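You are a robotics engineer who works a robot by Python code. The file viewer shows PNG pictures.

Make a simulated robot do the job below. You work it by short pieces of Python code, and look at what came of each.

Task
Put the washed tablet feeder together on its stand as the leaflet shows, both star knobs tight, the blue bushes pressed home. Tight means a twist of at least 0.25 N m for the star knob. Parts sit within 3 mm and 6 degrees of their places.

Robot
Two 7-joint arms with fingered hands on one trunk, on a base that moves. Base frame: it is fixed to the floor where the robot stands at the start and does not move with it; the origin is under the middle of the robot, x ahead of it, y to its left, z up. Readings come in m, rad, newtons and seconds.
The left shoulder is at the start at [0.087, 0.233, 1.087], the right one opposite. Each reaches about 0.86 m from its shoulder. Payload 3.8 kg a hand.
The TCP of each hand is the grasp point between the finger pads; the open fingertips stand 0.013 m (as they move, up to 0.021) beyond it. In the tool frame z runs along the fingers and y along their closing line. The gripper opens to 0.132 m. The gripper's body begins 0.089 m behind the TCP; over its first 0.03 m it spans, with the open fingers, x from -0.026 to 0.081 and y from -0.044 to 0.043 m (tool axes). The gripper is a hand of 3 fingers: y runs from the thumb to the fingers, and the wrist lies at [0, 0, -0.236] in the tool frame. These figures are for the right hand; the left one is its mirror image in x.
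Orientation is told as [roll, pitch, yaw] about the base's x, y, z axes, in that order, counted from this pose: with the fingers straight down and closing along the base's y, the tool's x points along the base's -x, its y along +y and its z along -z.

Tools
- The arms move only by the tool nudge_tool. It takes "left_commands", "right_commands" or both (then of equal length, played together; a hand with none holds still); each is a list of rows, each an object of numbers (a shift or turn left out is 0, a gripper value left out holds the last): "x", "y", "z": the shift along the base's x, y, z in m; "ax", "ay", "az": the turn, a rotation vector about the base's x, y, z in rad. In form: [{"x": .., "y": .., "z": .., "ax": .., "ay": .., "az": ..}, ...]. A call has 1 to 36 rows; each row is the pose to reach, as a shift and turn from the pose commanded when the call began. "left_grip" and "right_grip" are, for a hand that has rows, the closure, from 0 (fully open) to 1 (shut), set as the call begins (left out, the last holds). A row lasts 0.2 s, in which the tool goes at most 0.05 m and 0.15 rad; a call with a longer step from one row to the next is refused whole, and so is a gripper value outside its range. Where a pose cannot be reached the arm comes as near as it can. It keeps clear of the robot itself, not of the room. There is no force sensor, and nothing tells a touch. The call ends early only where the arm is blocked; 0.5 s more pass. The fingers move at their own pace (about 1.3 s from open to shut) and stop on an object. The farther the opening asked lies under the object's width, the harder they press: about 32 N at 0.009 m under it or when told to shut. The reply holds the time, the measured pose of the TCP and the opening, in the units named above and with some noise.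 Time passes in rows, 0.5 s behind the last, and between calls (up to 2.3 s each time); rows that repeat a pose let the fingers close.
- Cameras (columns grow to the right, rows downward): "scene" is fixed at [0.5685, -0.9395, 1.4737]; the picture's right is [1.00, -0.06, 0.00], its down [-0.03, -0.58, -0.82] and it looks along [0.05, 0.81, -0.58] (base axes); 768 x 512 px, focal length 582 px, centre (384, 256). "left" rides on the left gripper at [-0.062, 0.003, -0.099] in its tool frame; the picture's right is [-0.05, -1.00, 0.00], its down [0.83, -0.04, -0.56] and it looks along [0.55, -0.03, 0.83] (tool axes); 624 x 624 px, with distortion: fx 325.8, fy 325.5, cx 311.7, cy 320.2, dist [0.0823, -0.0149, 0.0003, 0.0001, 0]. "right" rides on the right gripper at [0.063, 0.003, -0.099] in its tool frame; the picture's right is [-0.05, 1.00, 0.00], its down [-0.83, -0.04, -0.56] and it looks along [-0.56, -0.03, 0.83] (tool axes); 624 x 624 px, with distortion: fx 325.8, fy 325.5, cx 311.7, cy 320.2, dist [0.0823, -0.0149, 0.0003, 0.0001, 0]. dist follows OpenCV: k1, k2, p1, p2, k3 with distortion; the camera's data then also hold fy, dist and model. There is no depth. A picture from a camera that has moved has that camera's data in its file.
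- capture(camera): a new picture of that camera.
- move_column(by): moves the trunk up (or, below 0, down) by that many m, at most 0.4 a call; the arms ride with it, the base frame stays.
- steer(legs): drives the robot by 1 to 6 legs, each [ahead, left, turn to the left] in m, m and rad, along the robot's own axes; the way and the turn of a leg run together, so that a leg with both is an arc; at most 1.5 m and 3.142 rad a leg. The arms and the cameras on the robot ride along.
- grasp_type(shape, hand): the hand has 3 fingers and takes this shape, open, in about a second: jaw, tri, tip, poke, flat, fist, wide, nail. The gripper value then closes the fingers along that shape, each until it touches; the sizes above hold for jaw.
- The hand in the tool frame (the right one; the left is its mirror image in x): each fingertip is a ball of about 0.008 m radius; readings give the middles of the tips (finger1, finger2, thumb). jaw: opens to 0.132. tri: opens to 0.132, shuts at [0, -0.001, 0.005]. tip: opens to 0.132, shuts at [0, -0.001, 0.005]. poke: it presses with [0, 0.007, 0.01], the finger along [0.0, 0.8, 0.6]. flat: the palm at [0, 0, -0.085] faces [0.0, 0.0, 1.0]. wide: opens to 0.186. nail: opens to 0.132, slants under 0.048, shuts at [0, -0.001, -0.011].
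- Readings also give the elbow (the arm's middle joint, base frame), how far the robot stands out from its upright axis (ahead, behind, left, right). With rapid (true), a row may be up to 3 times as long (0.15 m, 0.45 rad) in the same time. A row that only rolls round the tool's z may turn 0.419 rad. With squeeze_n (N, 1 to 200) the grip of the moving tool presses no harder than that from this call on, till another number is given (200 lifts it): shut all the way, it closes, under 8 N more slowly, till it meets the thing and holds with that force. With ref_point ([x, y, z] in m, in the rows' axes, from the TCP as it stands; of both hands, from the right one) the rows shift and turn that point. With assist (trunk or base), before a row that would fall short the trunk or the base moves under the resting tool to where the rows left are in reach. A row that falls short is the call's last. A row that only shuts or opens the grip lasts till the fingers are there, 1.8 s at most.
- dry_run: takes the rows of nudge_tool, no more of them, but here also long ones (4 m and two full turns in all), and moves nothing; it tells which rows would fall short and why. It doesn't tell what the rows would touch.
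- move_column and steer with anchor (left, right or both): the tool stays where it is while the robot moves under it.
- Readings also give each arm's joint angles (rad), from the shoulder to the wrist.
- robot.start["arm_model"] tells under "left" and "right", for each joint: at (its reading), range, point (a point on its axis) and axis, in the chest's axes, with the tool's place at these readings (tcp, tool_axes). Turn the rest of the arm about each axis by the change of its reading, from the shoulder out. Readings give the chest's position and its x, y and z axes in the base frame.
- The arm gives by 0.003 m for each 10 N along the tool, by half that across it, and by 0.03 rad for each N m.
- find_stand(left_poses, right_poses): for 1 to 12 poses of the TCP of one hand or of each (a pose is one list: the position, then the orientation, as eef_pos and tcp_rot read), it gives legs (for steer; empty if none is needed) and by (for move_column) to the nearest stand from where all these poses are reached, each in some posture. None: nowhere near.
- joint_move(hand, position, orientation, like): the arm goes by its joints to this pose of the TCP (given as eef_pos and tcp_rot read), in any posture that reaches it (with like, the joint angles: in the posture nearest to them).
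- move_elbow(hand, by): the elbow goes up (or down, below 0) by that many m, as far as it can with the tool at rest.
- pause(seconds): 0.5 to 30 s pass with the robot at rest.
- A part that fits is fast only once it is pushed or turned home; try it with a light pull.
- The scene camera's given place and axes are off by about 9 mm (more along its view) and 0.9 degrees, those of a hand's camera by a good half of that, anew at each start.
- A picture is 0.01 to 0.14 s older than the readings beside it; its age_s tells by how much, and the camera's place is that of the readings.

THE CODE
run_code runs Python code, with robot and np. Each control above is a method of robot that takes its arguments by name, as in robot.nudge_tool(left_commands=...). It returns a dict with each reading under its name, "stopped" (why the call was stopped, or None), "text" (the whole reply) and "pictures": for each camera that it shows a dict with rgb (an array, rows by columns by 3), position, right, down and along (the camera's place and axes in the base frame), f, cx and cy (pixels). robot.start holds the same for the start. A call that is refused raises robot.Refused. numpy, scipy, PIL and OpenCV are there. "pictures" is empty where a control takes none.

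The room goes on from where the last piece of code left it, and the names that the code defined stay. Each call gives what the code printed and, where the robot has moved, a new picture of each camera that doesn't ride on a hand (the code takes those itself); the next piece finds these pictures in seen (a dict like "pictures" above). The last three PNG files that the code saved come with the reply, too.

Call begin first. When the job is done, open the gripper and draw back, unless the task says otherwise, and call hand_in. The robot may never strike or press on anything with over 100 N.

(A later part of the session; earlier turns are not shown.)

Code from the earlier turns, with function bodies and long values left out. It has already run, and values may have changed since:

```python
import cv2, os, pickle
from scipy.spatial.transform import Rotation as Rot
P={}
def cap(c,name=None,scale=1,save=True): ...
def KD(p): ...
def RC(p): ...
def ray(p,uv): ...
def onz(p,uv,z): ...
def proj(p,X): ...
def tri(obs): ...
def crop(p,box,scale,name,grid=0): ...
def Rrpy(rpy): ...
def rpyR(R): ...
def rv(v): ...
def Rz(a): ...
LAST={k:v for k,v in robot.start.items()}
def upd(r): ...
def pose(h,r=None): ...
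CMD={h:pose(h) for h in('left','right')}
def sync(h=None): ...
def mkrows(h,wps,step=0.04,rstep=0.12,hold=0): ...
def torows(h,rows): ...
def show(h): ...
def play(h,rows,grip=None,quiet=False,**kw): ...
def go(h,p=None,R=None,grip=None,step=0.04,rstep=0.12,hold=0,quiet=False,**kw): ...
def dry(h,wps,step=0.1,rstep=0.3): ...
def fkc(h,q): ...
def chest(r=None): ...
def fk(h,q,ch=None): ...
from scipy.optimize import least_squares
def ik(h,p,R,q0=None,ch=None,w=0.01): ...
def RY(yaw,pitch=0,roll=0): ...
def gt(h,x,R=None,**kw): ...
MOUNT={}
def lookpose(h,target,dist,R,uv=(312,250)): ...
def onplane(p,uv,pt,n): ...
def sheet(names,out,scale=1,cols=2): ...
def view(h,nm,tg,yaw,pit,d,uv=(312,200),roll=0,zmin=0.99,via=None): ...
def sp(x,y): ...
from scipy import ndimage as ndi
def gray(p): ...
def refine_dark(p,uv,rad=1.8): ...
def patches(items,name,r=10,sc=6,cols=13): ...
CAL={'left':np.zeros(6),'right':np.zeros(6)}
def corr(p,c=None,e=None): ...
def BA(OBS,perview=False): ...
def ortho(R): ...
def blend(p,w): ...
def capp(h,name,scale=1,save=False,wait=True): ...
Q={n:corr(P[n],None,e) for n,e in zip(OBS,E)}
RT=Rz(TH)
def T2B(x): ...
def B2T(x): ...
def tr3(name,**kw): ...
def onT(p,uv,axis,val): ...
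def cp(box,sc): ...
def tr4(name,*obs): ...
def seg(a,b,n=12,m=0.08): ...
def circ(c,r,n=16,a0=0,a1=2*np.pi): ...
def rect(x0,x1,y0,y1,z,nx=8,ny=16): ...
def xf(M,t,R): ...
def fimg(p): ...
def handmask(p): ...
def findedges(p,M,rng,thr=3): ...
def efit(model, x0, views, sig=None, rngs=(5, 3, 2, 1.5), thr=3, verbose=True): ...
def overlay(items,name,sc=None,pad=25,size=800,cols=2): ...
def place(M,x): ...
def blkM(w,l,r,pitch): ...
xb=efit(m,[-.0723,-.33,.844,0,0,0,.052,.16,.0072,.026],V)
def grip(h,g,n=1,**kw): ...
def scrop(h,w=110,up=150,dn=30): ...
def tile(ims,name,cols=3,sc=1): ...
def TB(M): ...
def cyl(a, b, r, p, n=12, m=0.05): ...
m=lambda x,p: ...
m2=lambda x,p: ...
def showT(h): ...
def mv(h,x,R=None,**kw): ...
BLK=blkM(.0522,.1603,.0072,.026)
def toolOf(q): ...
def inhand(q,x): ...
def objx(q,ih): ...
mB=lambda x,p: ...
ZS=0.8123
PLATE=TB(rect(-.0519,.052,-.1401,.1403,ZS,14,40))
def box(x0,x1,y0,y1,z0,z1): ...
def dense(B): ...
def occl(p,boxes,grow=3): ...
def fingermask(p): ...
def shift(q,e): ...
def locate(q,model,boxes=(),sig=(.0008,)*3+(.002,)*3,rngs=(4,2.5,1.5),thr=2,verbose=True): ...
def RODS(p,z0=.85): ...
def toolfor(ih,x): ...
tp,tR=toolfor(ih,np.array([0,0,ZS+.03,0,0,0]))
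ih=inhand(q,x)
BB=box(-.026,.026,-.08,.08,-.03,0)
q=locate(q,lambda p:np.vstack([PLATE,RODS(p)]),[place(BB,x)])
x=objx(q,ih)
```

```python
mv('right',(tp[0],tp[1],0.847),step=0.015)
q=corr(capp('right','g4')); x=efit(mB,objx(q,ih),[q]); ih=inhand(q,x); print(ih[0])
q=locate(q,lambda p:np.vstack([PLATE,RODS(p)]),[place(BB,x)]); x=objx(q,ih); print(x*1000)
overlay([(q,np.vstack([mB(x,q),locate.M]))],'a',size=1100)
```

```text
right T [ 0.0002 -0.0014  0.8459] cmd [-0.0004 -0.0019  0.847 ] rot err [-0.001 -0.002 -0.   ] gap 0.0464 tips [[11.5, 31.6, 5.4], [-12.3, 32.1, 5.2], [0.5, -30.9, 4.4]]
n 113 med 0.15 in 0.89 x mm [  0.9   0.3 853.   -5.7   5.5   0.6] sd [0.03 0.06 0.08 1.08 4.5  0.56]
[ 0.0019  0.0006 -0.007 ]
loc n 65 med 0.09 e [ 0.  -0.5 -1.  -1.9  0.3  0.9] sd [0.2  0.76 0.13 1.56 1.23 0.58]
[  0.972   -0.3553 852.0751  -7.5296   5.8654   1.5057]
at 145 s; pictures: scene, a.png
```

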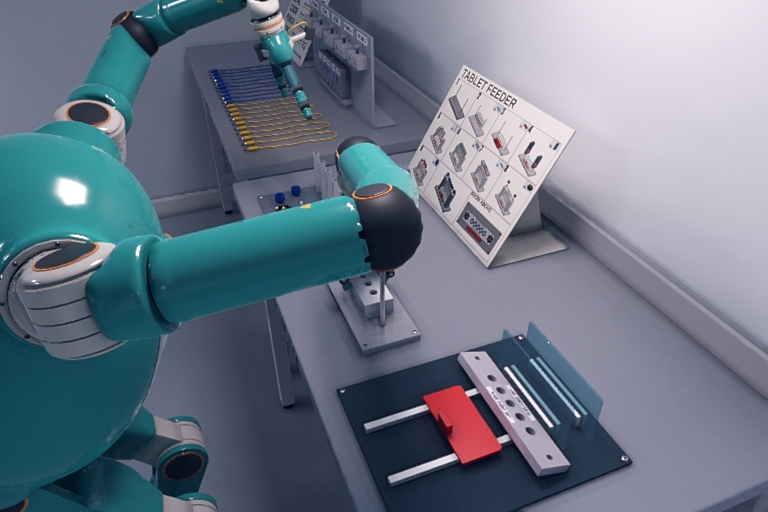

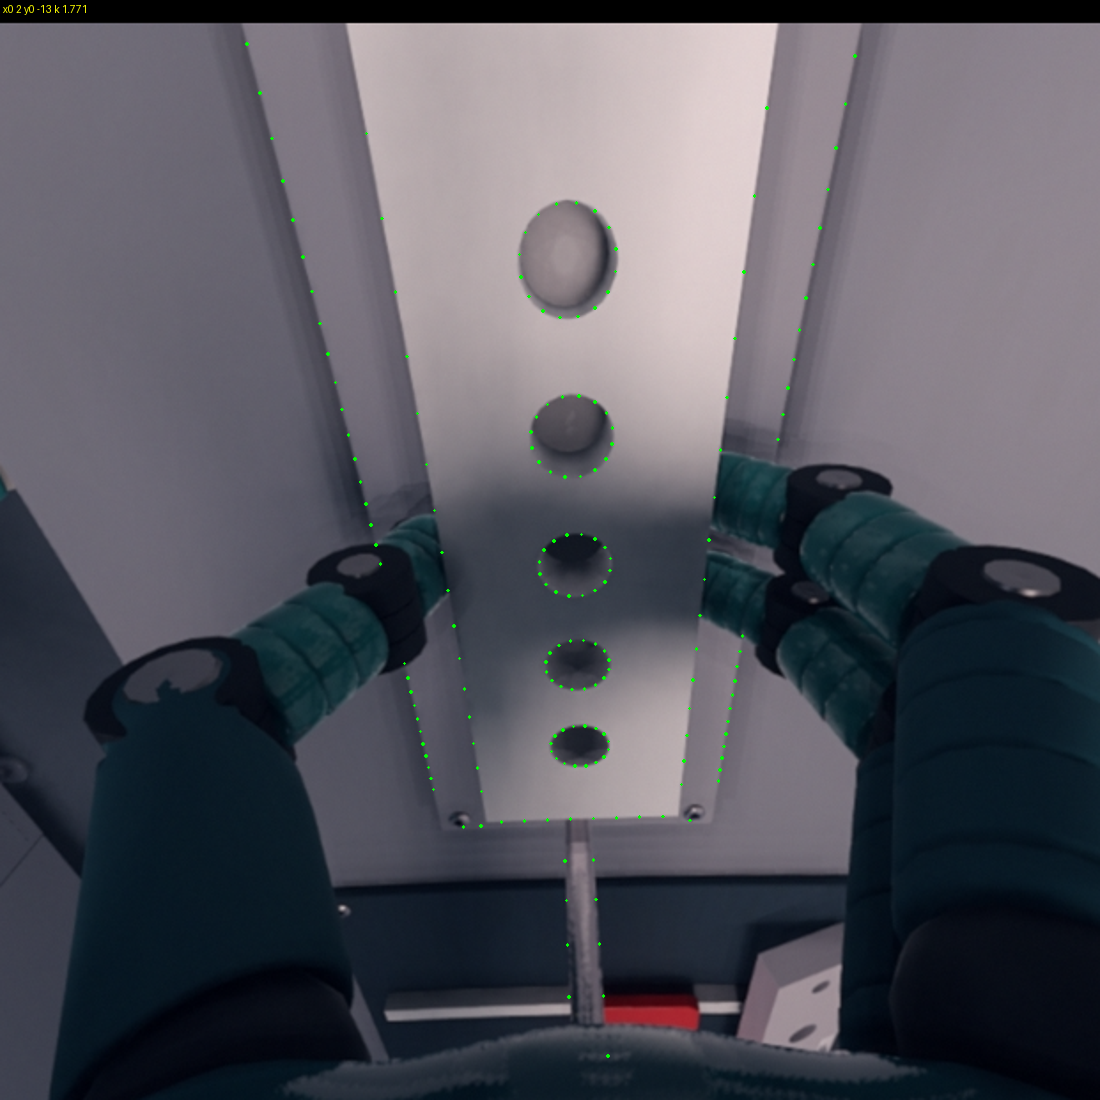

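```python
def rel(h,d,w=None,**kw):
    R=CMD[h][1] if w is None else rv(RT@np.array(w,float))@CMD[h][1]
    return mv(h,B2T(CMD[h][0])+np.array(d,float),R,**kw)
rel('right',(-.0007,.0004,0),(.004,0,-.001))
rel('right',(0,0,-.0105),step=0.002)
q=corr(capp('right','g5')); x=efit(mB,objx(q,ih),[q]); ih2=inhand(q,x); print(ih2[0])
q=locate(q,lambda p:np.vstack([PLATE,RODS(p)]),[place(BB,x)]); x=objx(q,ih2); print(x*1000)
```

```text
right T [-0.0006 -0.002   0.8464] cmd [-0.0011 -0.0015  0.847 ] rot err [-0.005 -0.002  0.001] gap 0.0464 tips [[11.5, 31.6, 5.4], [-12.3, 32.1, 5.2], [0.5, -30.9, 4.4]]
right T [-0.0014 -0.0023  0.8363] cmd [-0.0011 -0.0015  0.8365] rot err [-0.005 -0.004  0.001] gap 0.0464 tips [[11.5, 31.6, 5.4], [-12.3, 32.1, 5.2], [0.5, -30.9, 4.4]]
n 113 med 0.19 in 0.87 x mm [ -0.6  -0.4 843.2   1.4   2.4  -1.3] sd [0.03 0.06 0.08 1.13 4.78 0.57]
[ 0.0019  0.0006 -0.0073]
loc n 71 med 0.09 e [ 0.2  1.3  0.2 -1.7 -0.2  1.7] sd [0.23 0.61 0.11 1.5  1.48 0.58]
[ -0.2786   0.7321 843.5812  -0.2457   2.1546   0.3964]
at 148 s; pictures: scene
```

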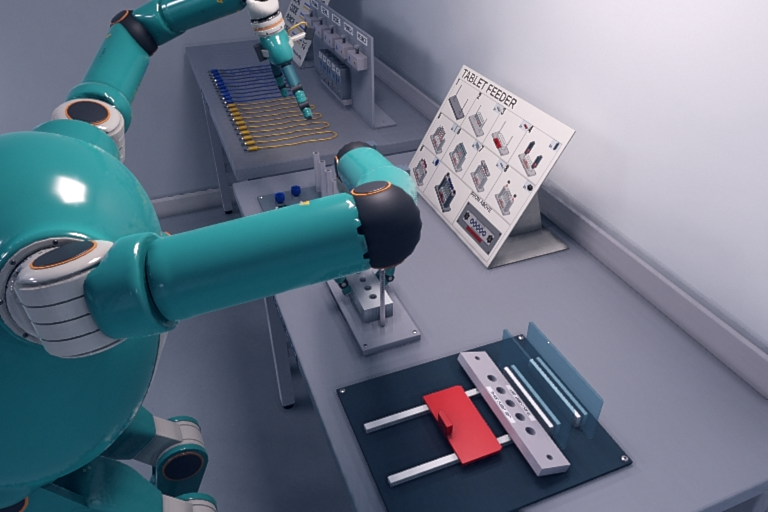

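```python
rel('right',(0,0,-.0025),step=0.001)
q=corr(capp('right','g6')); x=efit(mB,objx(q,ih),[q]); ih2=inhand(q,x); print(ih2[0])
q=locate(q,lambda p:np.vstack([PLATE,RODS(p)]),[place(BB,x)]); x=objx(q,ih2); print(x*1000)
rel('right',(0,0,.001))
grip('right',0.42); mv('right',(0,-0.002,1.0),step=0.03)
mv('right',(-0.06,0,0.99),RY(0,-10))
q=corr(capp('right','b1')); q=locate(q,lambda p:np.vstack([PLATE,RODS(p)]),[place(BB,x)]); xblk=efit(mB,x,[q]); Q['b1']=q
overlay([(q,np.vstack([mB(xblk,q),locate.M]))],'a',size=1300)
```

```text
right T [-0.0013 -0.0022  0.8359] cmd [-0.0011 -0.0015  0.834 ] rot err [-0.005 -0.004  0.001] gap 0.0462 tips [[11.5, 31.6, 5.4], [-13.0, 31.0, 4.8], [0.5, -30.9, 4.4]]
n 113 med 0.19 in 0.84 x mm [ -0.6  -0.4 842.6   1.7   3.1  -1.4] sd [0.03 0.06 0.08 1.11 4.99 0.56]
[ 0.0018  0.0005 -0.0076]
loc n 75 med 0.09 e [ 0.2  1.4  0.9 -2.3 -0.3  1.8] sd [0.23 0.62 0.11 1.51 1.47 0.57]
[ -0.239    0.829  843.5762  -0.6063   2.8029   0.4106]
right T [-0.0009 -0.0021  0.8359] cmd [-0.0011 -0.0015  0.835 ] rot err [-0.005 -0.002  0.001] gap 0.0462 tips [[12.1, 31.1, 5.5], [-13.0, 31.0, 4.8], [0.5, -30.9, 4.4]]
right T [-0.0025 -0.0039  0.9993] cmd [ 0.    -0.002  1.   ] rot err [-0.005 -0.004  0.003] gap 0.0747 tips [[12.3, 46.0, 4.2], [-12.3, 46.4, 4.4], [-0.2, -47.0, 4.7]]
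right T [-0.0603  0.0001  0.9891] cmd [-0.06  0.    0.99] rot err [ 0.    -0.006  0.007] gap 0.0747 tips [[12.3, 46.0, 4.2], [-12.3, 46.4, 4.4], [-0.2, -47.0, 4.7]]
loc n 112 med 0.11 e [-0.  -0.2 -0.5 -0.5  0.1  1.8] sd [0.37 0.51 0.31 1.29 1.42 1.  ]
n 128 med 0.18 in 1.0 x mm [ -0.3   0.3 843.9  -0.2   2.1   1.2] sd [0.15 0.11 0.24 5.05 4.85 2.99]
at 156 s; pictures: scene, a.png
```

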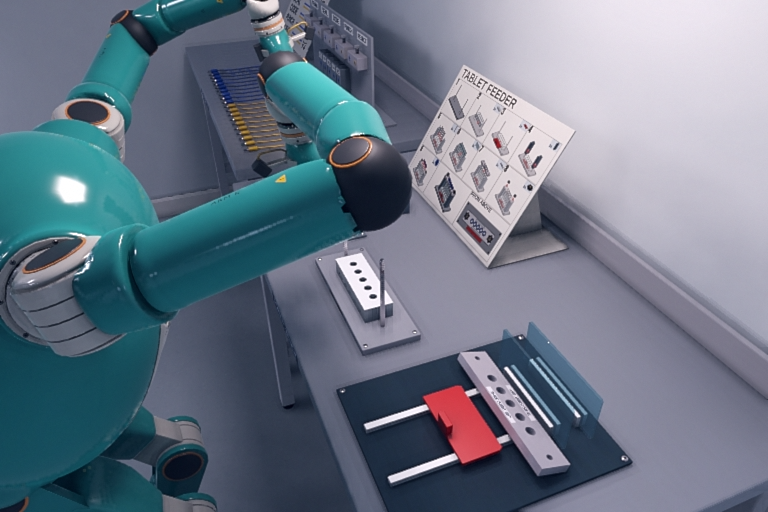

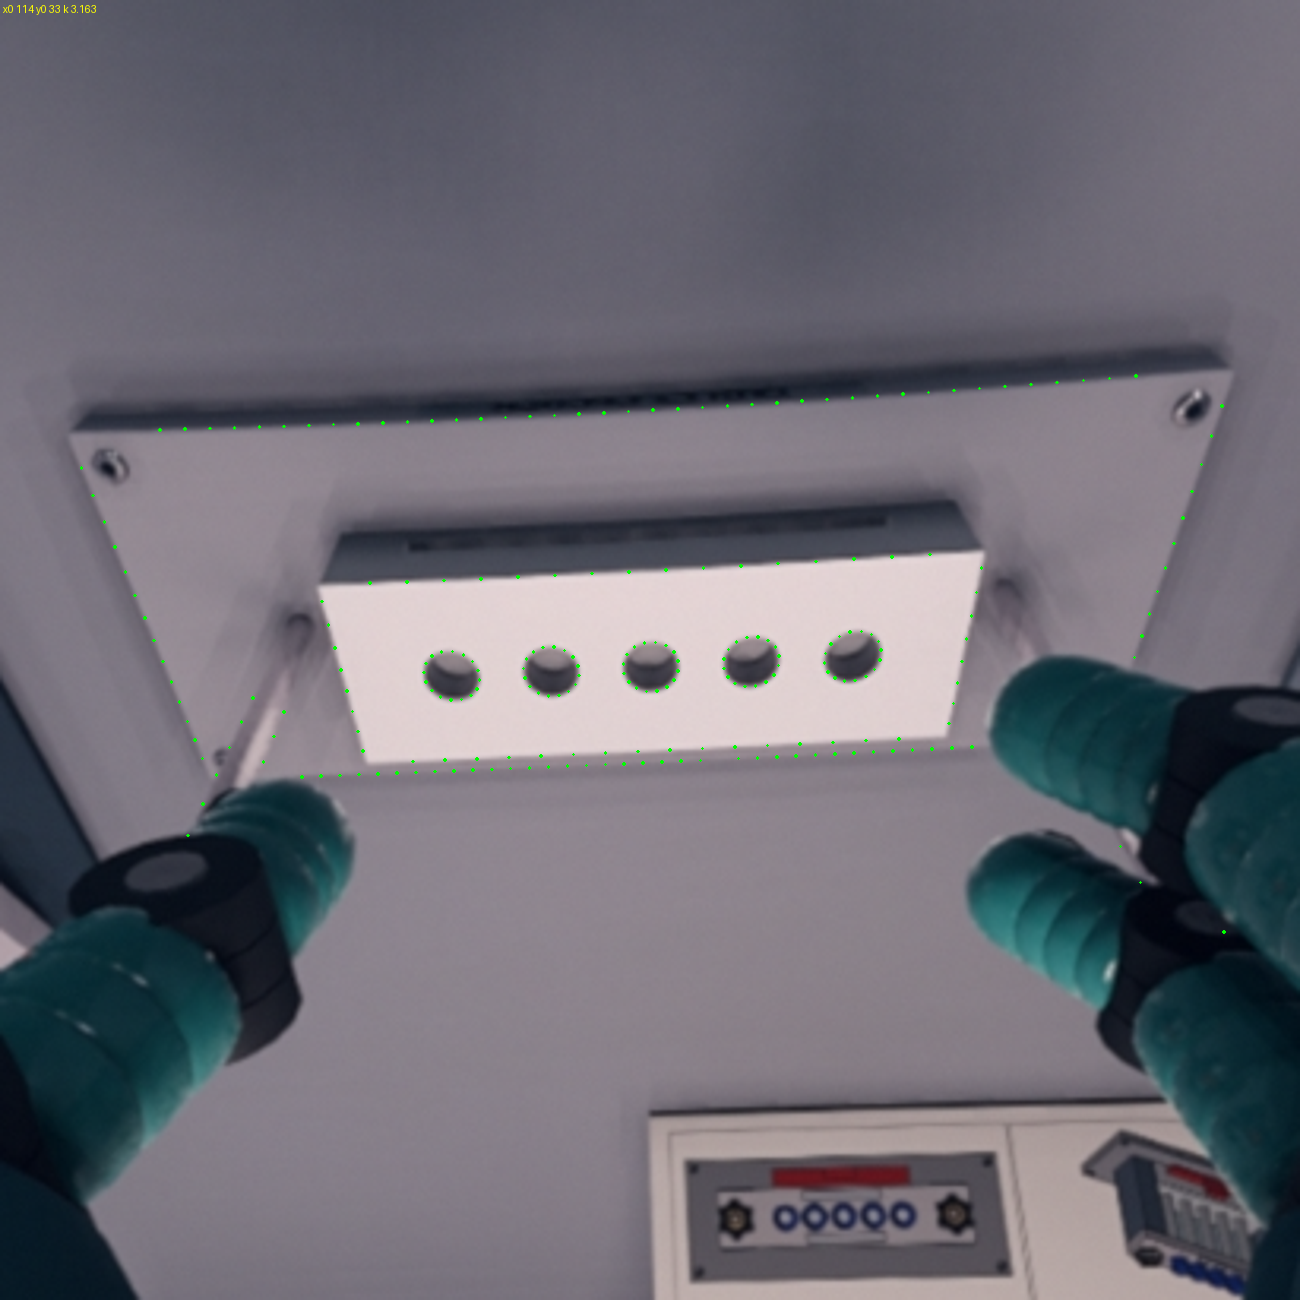

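```python
for x,R in(((-0.10,0,0.875),RY(0,-12)),((-0.085,0,0.88),RY(0,-8))):
    t=dry('right',[(T2B((-0.11,0,0.99)),R),(T2B(x),R)]); print(t[:200])
    if t.startswith('every'):
        mv('right',(x[0],0,0.99),R,grip=0); mv('right',x,R,step=0.03); break
BLKW=place(BLK,np.array([-.0002,.0003,.8437,0,0,0])); BBW=place(BB,np.array([0,0,.8437,0,0,0]))
q=corr(capp('right','b2')); q=locate(q,lambda p:PLATE,[BBW]); Q['b2']=q; xx=efit(mB,xblk,[q])
def slotM(x,p): return TB(np.vstack([seg((-.0263,x[0],x[2]),(-.0263,x[1],x[2]),24),seg((-.0263,x[0],x[3]),(-.0263,x[1],x[3]),24),seg((-.0263,x[0],x[2]),(-.0263,x[0],x[3]),4,.25),seg((-.0263,x[1],x[2]),(-.0263,x[1],x[3]),4,.25),seg((-.0263,-.08,x[4]),(-.0263,.08,x[4]),24),seg((-.0263,-.08,x[5]),(-.0263,.08,x[5]),24)]))
xsl=efit(slotM,[-.061,.061,.820,.826,.8125,.8437],[q],rngs=(3,2),thr=1)
overlay([(q,slotM(xsl,q))],'a',size=1600)
```

```text
every row is in reach
right fingertips at the last pose, as now bent (base frame): [[0.463, -0.089, 0.867], [0.485, -0.082, 0.872], [0.502, -0.174, 0.87]]
right T [-0.0993 -0.0019  0.9889] cmd [-0.1  -0.    0.99] rot err [ 0.    -0.002  0.003] gap 0.1321 tips [[12.0, 74.3, 4.2], [-12.2, 74.0, 4.7], [0.0, -75.8, 4.0]]
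right T [-0.0992  0.001   0.8702] cmd [-0.1   -0.     0.875] rot err [ 0.001 -0.002  0.004] gap 0.1321 tips [[12.0, 74.3, 4.2], [-11.6, 74.1, 6.0], [0.7, -75.3, 4.0]]
loc n 55 med 0.1 e [-0.4  0.2 -1.6 -0.5  0.9  1.8] sd [0.27 0.65 0.57 1.4  2.11 1.59]
n 128 med 0.27 in 1.0 x mm [ -0.6   0.1 843.6   0.4   2.    1.4] sd [0.17 0.15 0.1  2.75 2.32 4.  ]
n 104 med 0.11 in 0.98 x mm [-60.7  60.8 818.9 826.5 813.3 843.2] sd [0.21 0.34 0.08 0.08 0.08 0.06]
at 159 s; pictures: scene, a.png
```

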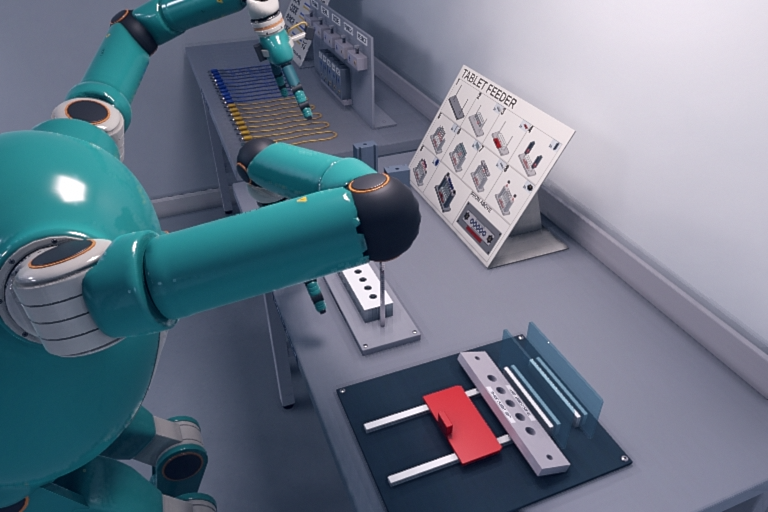

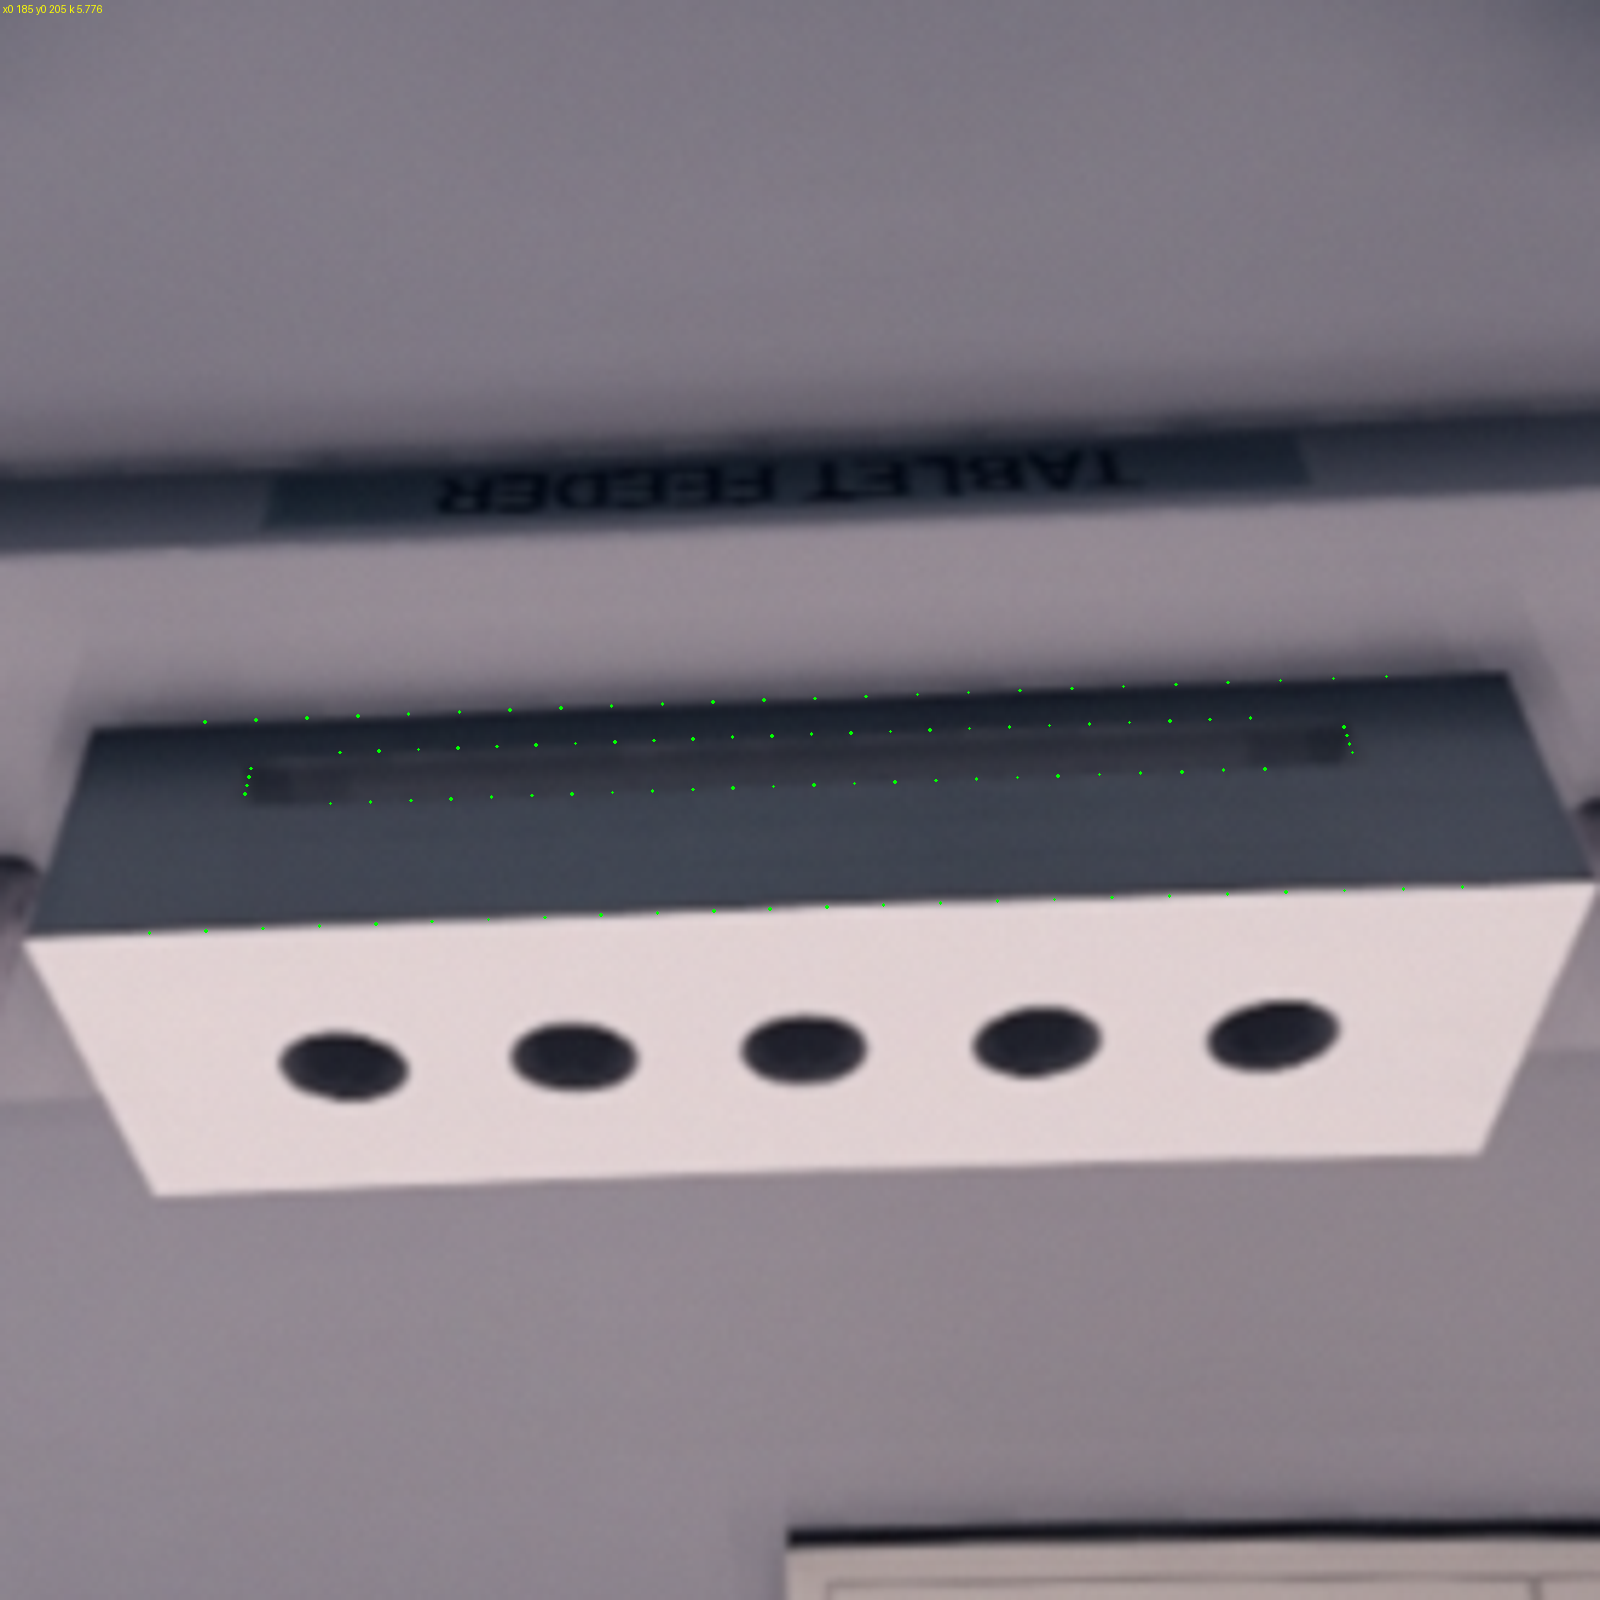

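```python
mv('right',(-0.11,0,0.99),step=0.03); mv('right',(-0.04,-0.33,0.99),RY(0))
mv('right',(-0.04,-0.33,0.90),RY(0),step=0.03); capp('right','sl1')
mv('right',(-0.0,-0.33,0.93),RY(-90),grip=0.75); mv('right',(0,-0.33,0.885),step=0.02); capp('right','sl2')
def sldM(d,w,ch,td,tw,th):
    return np.vstack([seg((0,-w/2,0),(0,w/2,0),20,.03),seg((d,-w/2+ch,0),(d,w/2-ch,0),20,.03),seg((0,-w/2,0),(d-ch,-w/2,0),10),seg((0,w/2,0),(d-ch,w/2,0),10),rect(0,td,-tw/2,tw/2,th,3,6)])
for n in('sl1','sl2'): Q[n]=corr(P[n])
m=lambda x,p: place(sldM(x[6],x[7],.004,x[8],x[9],x[10]),x)
V=[Q[n] for n in('T1','T2','T4','T5','T6')]
xs_=efit(m,[-.004,-.331,.820,0,0,0,.063,.121,.008,.026,.018],V,rngs=(4,2.5,1.5))
V2=[Q['sl1'],Q['sl2']]
overlay([(p,m(xs_,p)) for p in V[3:]+V2],'a',size=850)
```

```text
right T [-0.1087 -0.0014  0.9884] cmd [-0.11 -0.    0.99] rot err [ 0.    -0.001  0.002] gap 0.1321 tips [[12.0, 74.3, 4.2], [-11.6, 74.1, 6.0], [0.7, -75.3, 4.0]]
right T [-0.0406 -0.3298  0.99  ] cmd [-0.04 -0.33  0.99] rot err [ 0.    -0.004  0.005] gap 0.1321 tips [[12.0, 74.3, 4.2], [-11.6, 74.1, 6.0], [0.7, -75.3, 4.0]]
right T [-0.0396 -0.33    0.8996] cmd [-0.04 -0.33  0.9 ] rot err [-0.002 -0.004  0.005] gap 0.1321 tips [[12.0, 74.3, 4.2], [-11.6, 74.1, 6.0], [0.7, -75.3, 4.0]]
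right T [ 0.0011 -0.3297  0.9296] cmd [ 0.   -0.33  0.93] rot err [-0.002  0.002 -0.005] gap 0.0338 tips [[12.4, 24.7, 5.4], [-12.3, 23.9, 5.3], [-0.2, -24.4, 4.7]]
right T [ 0.0001 -0.3306  0.8838] cmd [ 0.    -0.33   0.885] rot err [-0.003  0.001 -0.001] gap 0.0338 tips [[12.4, 24.7, 5.4], [-12.3, 23.9, 5.3], [-0.2, -24.4, 4.7]]
n 368 med 0.21 in 0.77 x mm [  -4.5 -331.2  820.    -3.6   -5.3    3.7   61.3  122.9    9.6   27.5   18.7] sd [0.06 0.06 0.13 1.88 2.85 1.12 0.1  0.09 0.13 0.3  0.21]
at 170 s; pictures: scene, a.png
```

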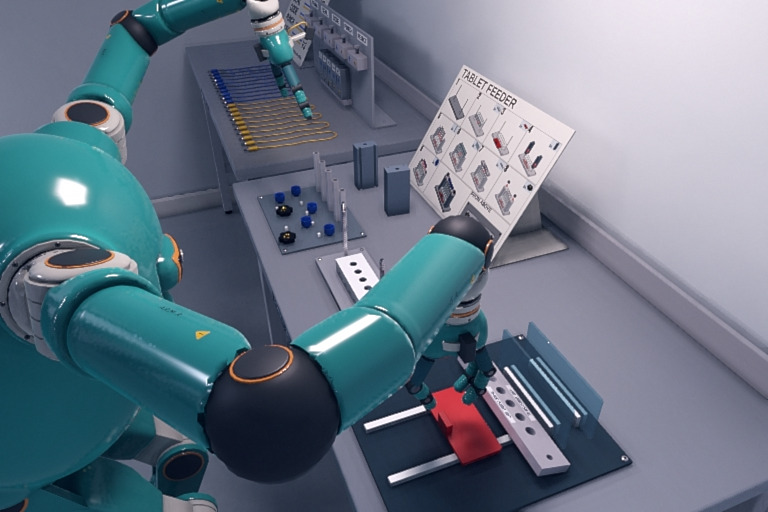

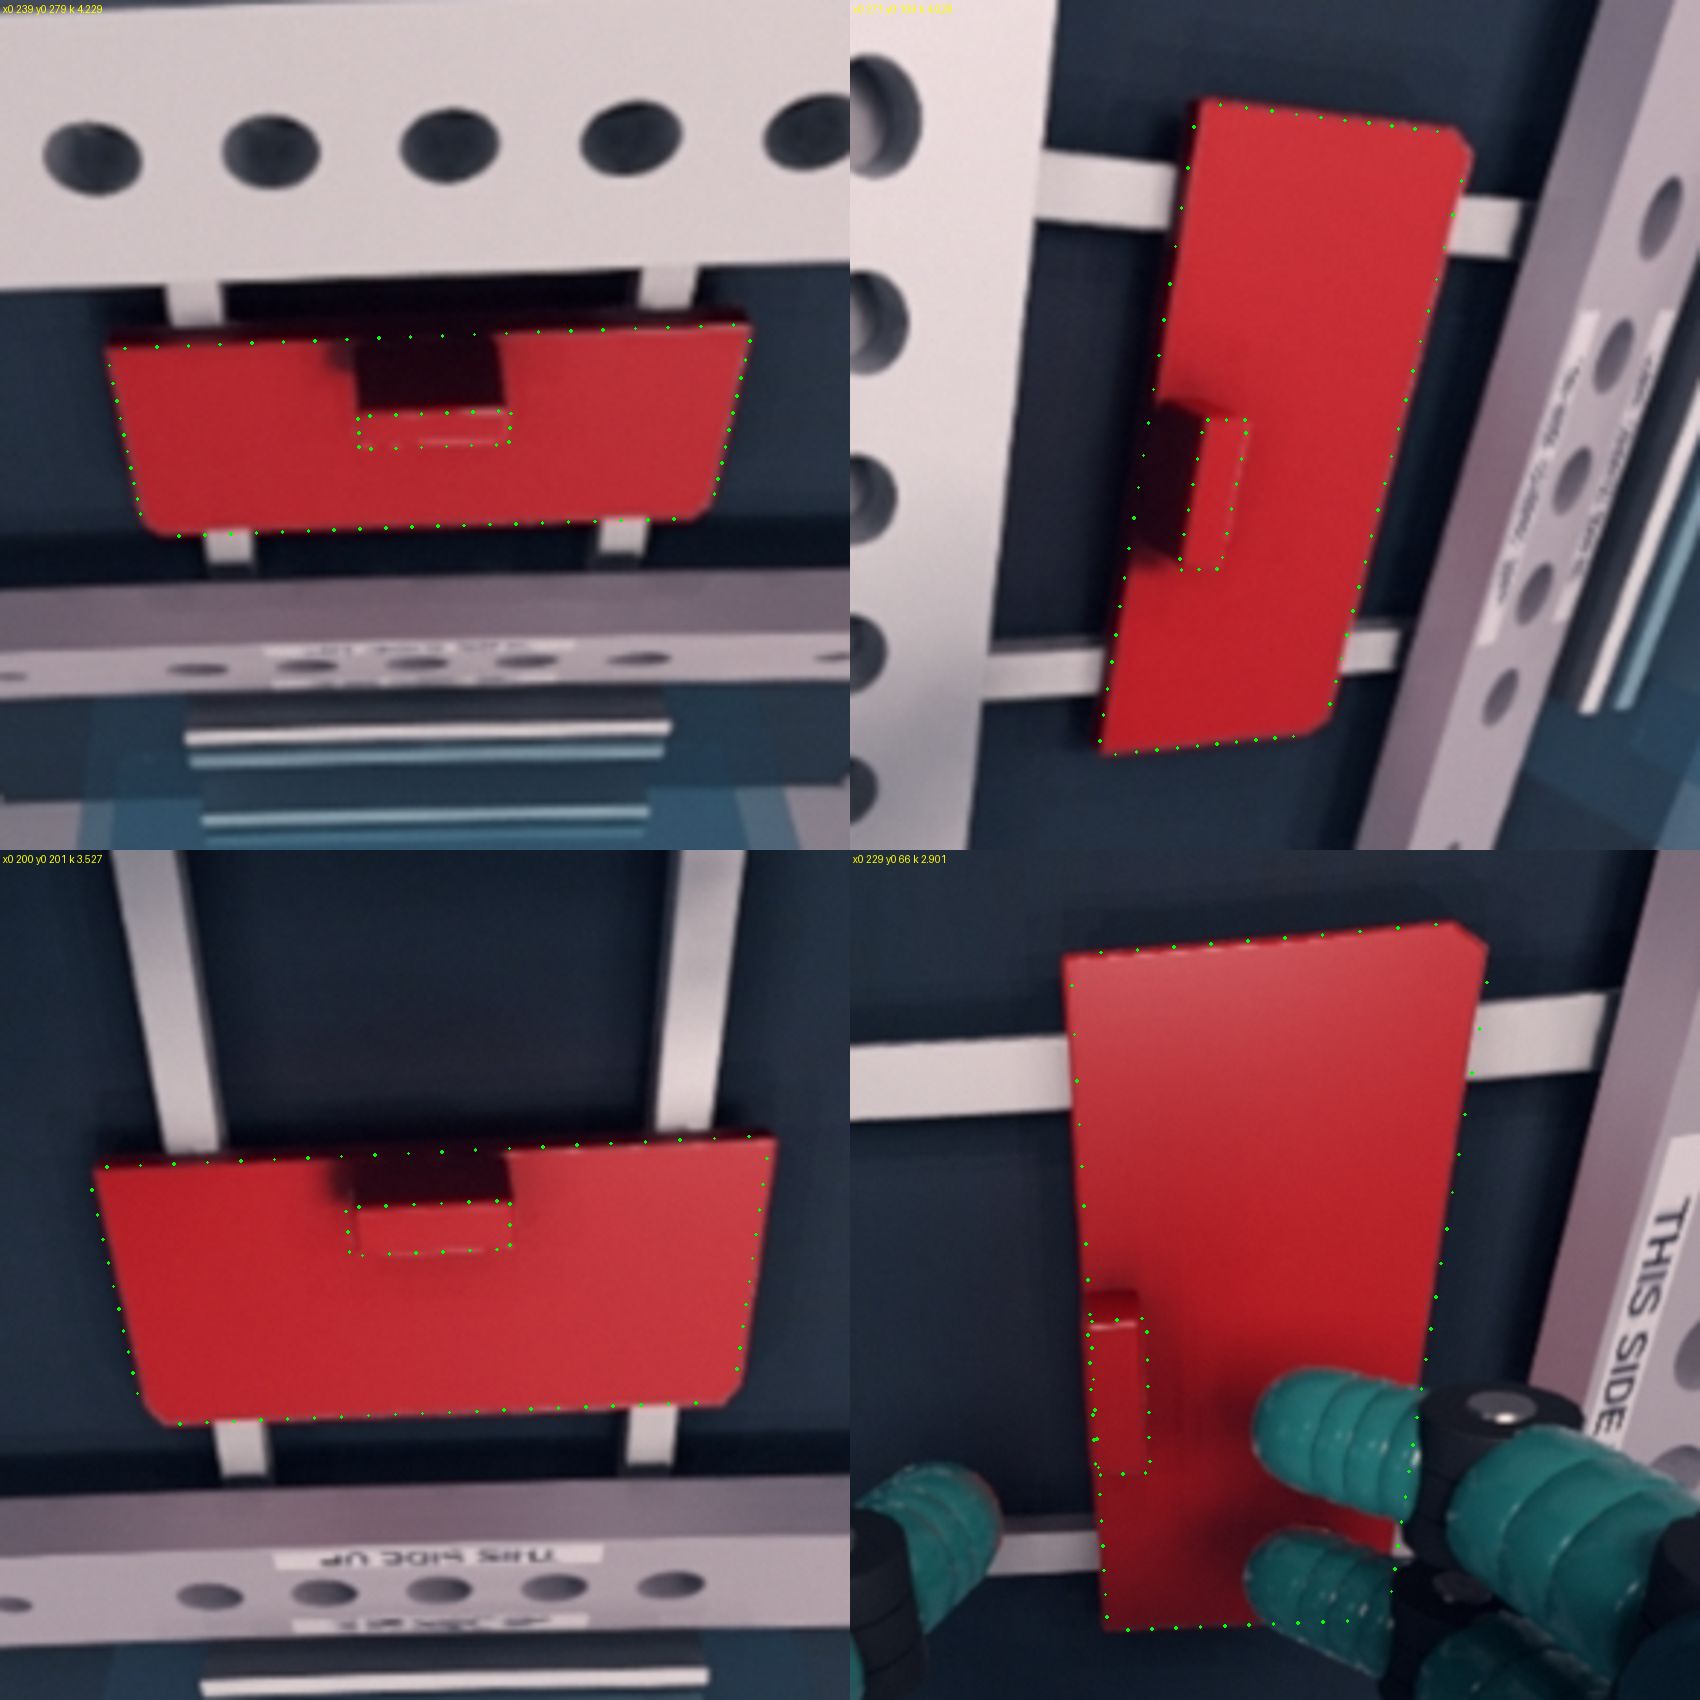

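```python
TRAYR=TB(rect(-.1154,.2147,-.4652,-.1955,.8045,20,20))
mv('right',(0.0003,-0.331,0.85),grip=0.82,step=0.015); mv('right',(0.0003,-0.331,0.8358),step=0.005)
q=corr(capp('right','sl3')); Q['sl3']=q
# joint fit of dimensions with the slide's rest pose held
def sldM2(d,w,ch=.004):
    return np.vstack([seg((0,-w/2,0),(0,-.018,0),10,.03),seg((0,.018,0),(0,w/2,0),14,.03),seg((d,-w/2+ch,0),(d,w/2-ch,0),30,.03),seg((0,-w/2,0),(d-ch,-w/2,0),14),seg((0,w/2,0),(d-ch,w/2,0),14)])
m=lambda x,p: place(sldM2(x[6],x[7]),x)
for n in('sl1','sl2','sl3'):
    xx=efit(m,np.r_[xs_[:6],.061,.122],[Q[n]],sig=[.003,.003,.0007,.003,.003,.02,.003,.003],rngs=(6,3,1.5))
overlay([(q,m(xx,q))],'a',size=1300,pad=60)
```

```text
right T [ 0.0025 -0.3315  0.8497] cmd [ 0.0003 -0.331   0.85  ] rot err [-0.003  0.001 -0.001] gap 0.0229 tips [[12.5, 19.9, 5.3], [-12.4, 20.2, 4.8], [-0.5, -19.8, 4.3]]
right T [ 0.0037 -0.331   0.8365] cmd [ 0.0003 -0.331   0.8358] rot err [-0.003 -0.001 -0.001] gap 0.0227 tips [[12.5, 19.9, 5.3], [-12.4, 20.2, 4.8], [0.5, -20.4, 3.9]]
n 82 med 0.09 in 0.94 x mm [  -4.1 -330.1  820.    -1.1   -5.4    2.4   61.6  123.2] sd [0.37 0.18 0.7  4.76 2.89 2.73 0.3  0.48]
n 66 med 0.12 in 0.92 x mm [  -5.5 -331.3  820.    -3.6   -5.2    5.2   61.6  123. ] sd [0.06 0.27 0.69 2.87 2.95 1.17 0.27 0.53]
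n 67 med 0.13 in 0.84 x mm [  -4.3 -331.   820.    -4.1   -4.     5.1   61.6  122.9] sd [0.06 0.36 0.68 2.89 3.25 1.12 0.37 0.72]
at 172 s; pictures: scene, a.png
```

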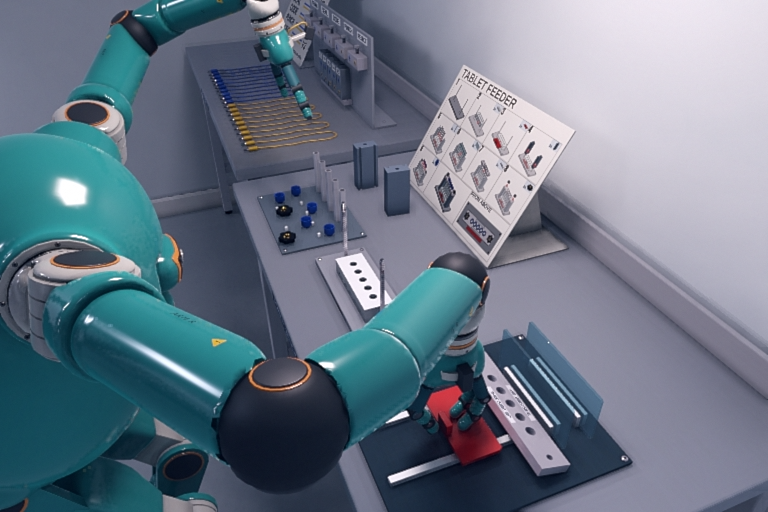

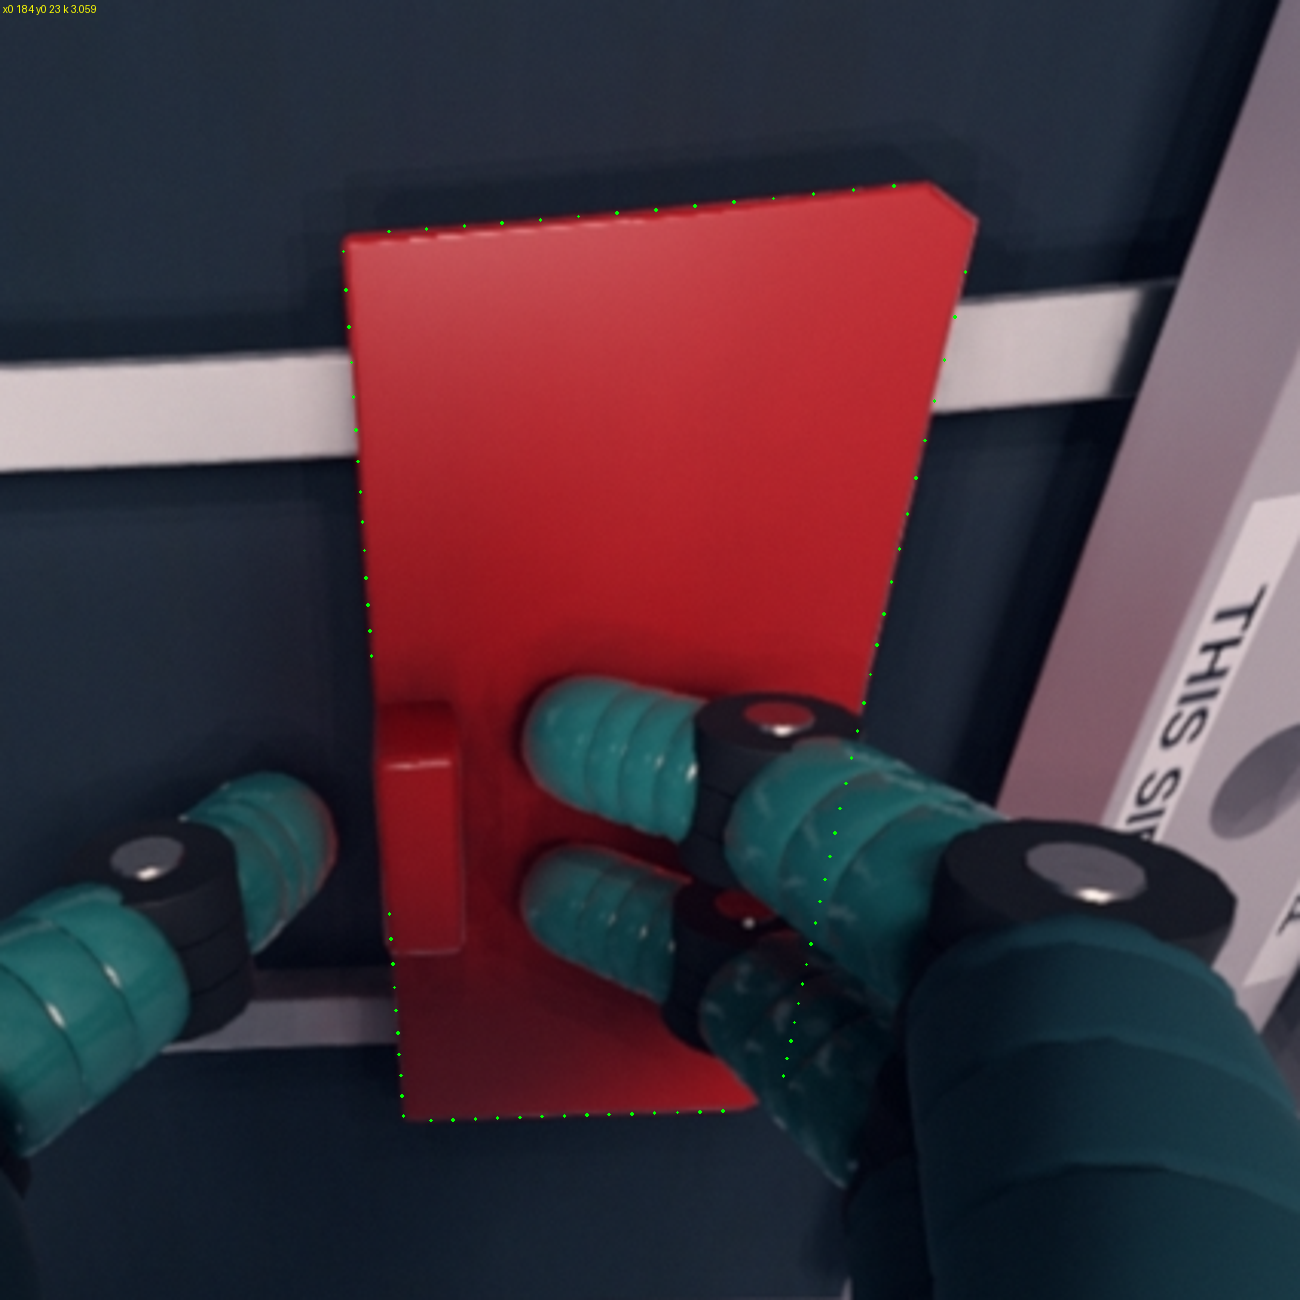

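```python
SLD=sldM2(.0616,.123); mS=lambda x,p: place(SLD,x)
rel('right',(-.002,0,-.0003))
q=corr(capp('right','sl4')); x=efit(mS,xx[:6],[q]); ih=inhand(q,x); print(ih[0]); xrest=x
grip('right',1,squeeze_n=20); showT('right')
q=corr(capp('right','sl5')); x=efit(mS,objx(q,ih),[q],rngs=(8,4,2,1.5)); ih=inhand(q,x); print(ih[0])
rel('right',(0,0,.03),step=0.008)
q=corr(capp('right','sl6')); x=efit(mS,objx(q,ih),[q],rngs=(8,4,2,1.5)); ih=inhand(q,x); print(ih[0])
overlay([(q,mS(x,q))],'a',size=1200,pad=60)
```

```text
right T [ 0.0002 -0.3311  0.8355] cmd [-0.0017 -0.331   0.8355] rot err [-0.003 -0.002 -0.003] gap 0.0239 tips [[12.5, 19.9, 5.3], [-12.4, 20.2, 4.8], [0.5, -20.4, 3.9]]
n 66 med 0.11 in 0.91 x mm [  -4.9 -331.6  819.9   -2.3   -3.     4.5] sd [0.06 0.05 0.28 2.39 5.29 1.27]
[-0.0006 -0.0043  0.0152]
right T [-0.0009 -0.3297  0.8345] cmd [-0.0017 -0.331   0.8355] rot err [-0.004  0.    -0.003] gap 0.0069 tips [[12.0, 11.0, 5.0], [-12.5, 10.7, 5.1], [0.3, -10.0, 3.7]]
n 66 med 0.09 in 0.94 x mm [  -6.  -331.1  820.3   -2.2    1.5    4.7] sd [0.05 0.04 0.3  2.56 5.79 1.08]
[-0.0006 -0.0046  0.0143]
right T [-0.0009 -0.3318  0.8655] cmd [-0.0017 -0.331   0.8655] rot err [-0.004  0.    -0.003] gap 0.0068 tips [[12.0, 11.0, 5.0], [-12.5, 10.7, 5.1], [0.3, -10.0, 3.7]]
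n 65 med 0.12 in 0.94 x mm [  -6.4 -331.9  850.8   -1.1   31.5    5.9] sd [0.05 0.05 0.36 3.22 6.86 1.23]
[-0.0005 -0.0047  0.014 ]
at 177 s; pictures: scene, a.png
```

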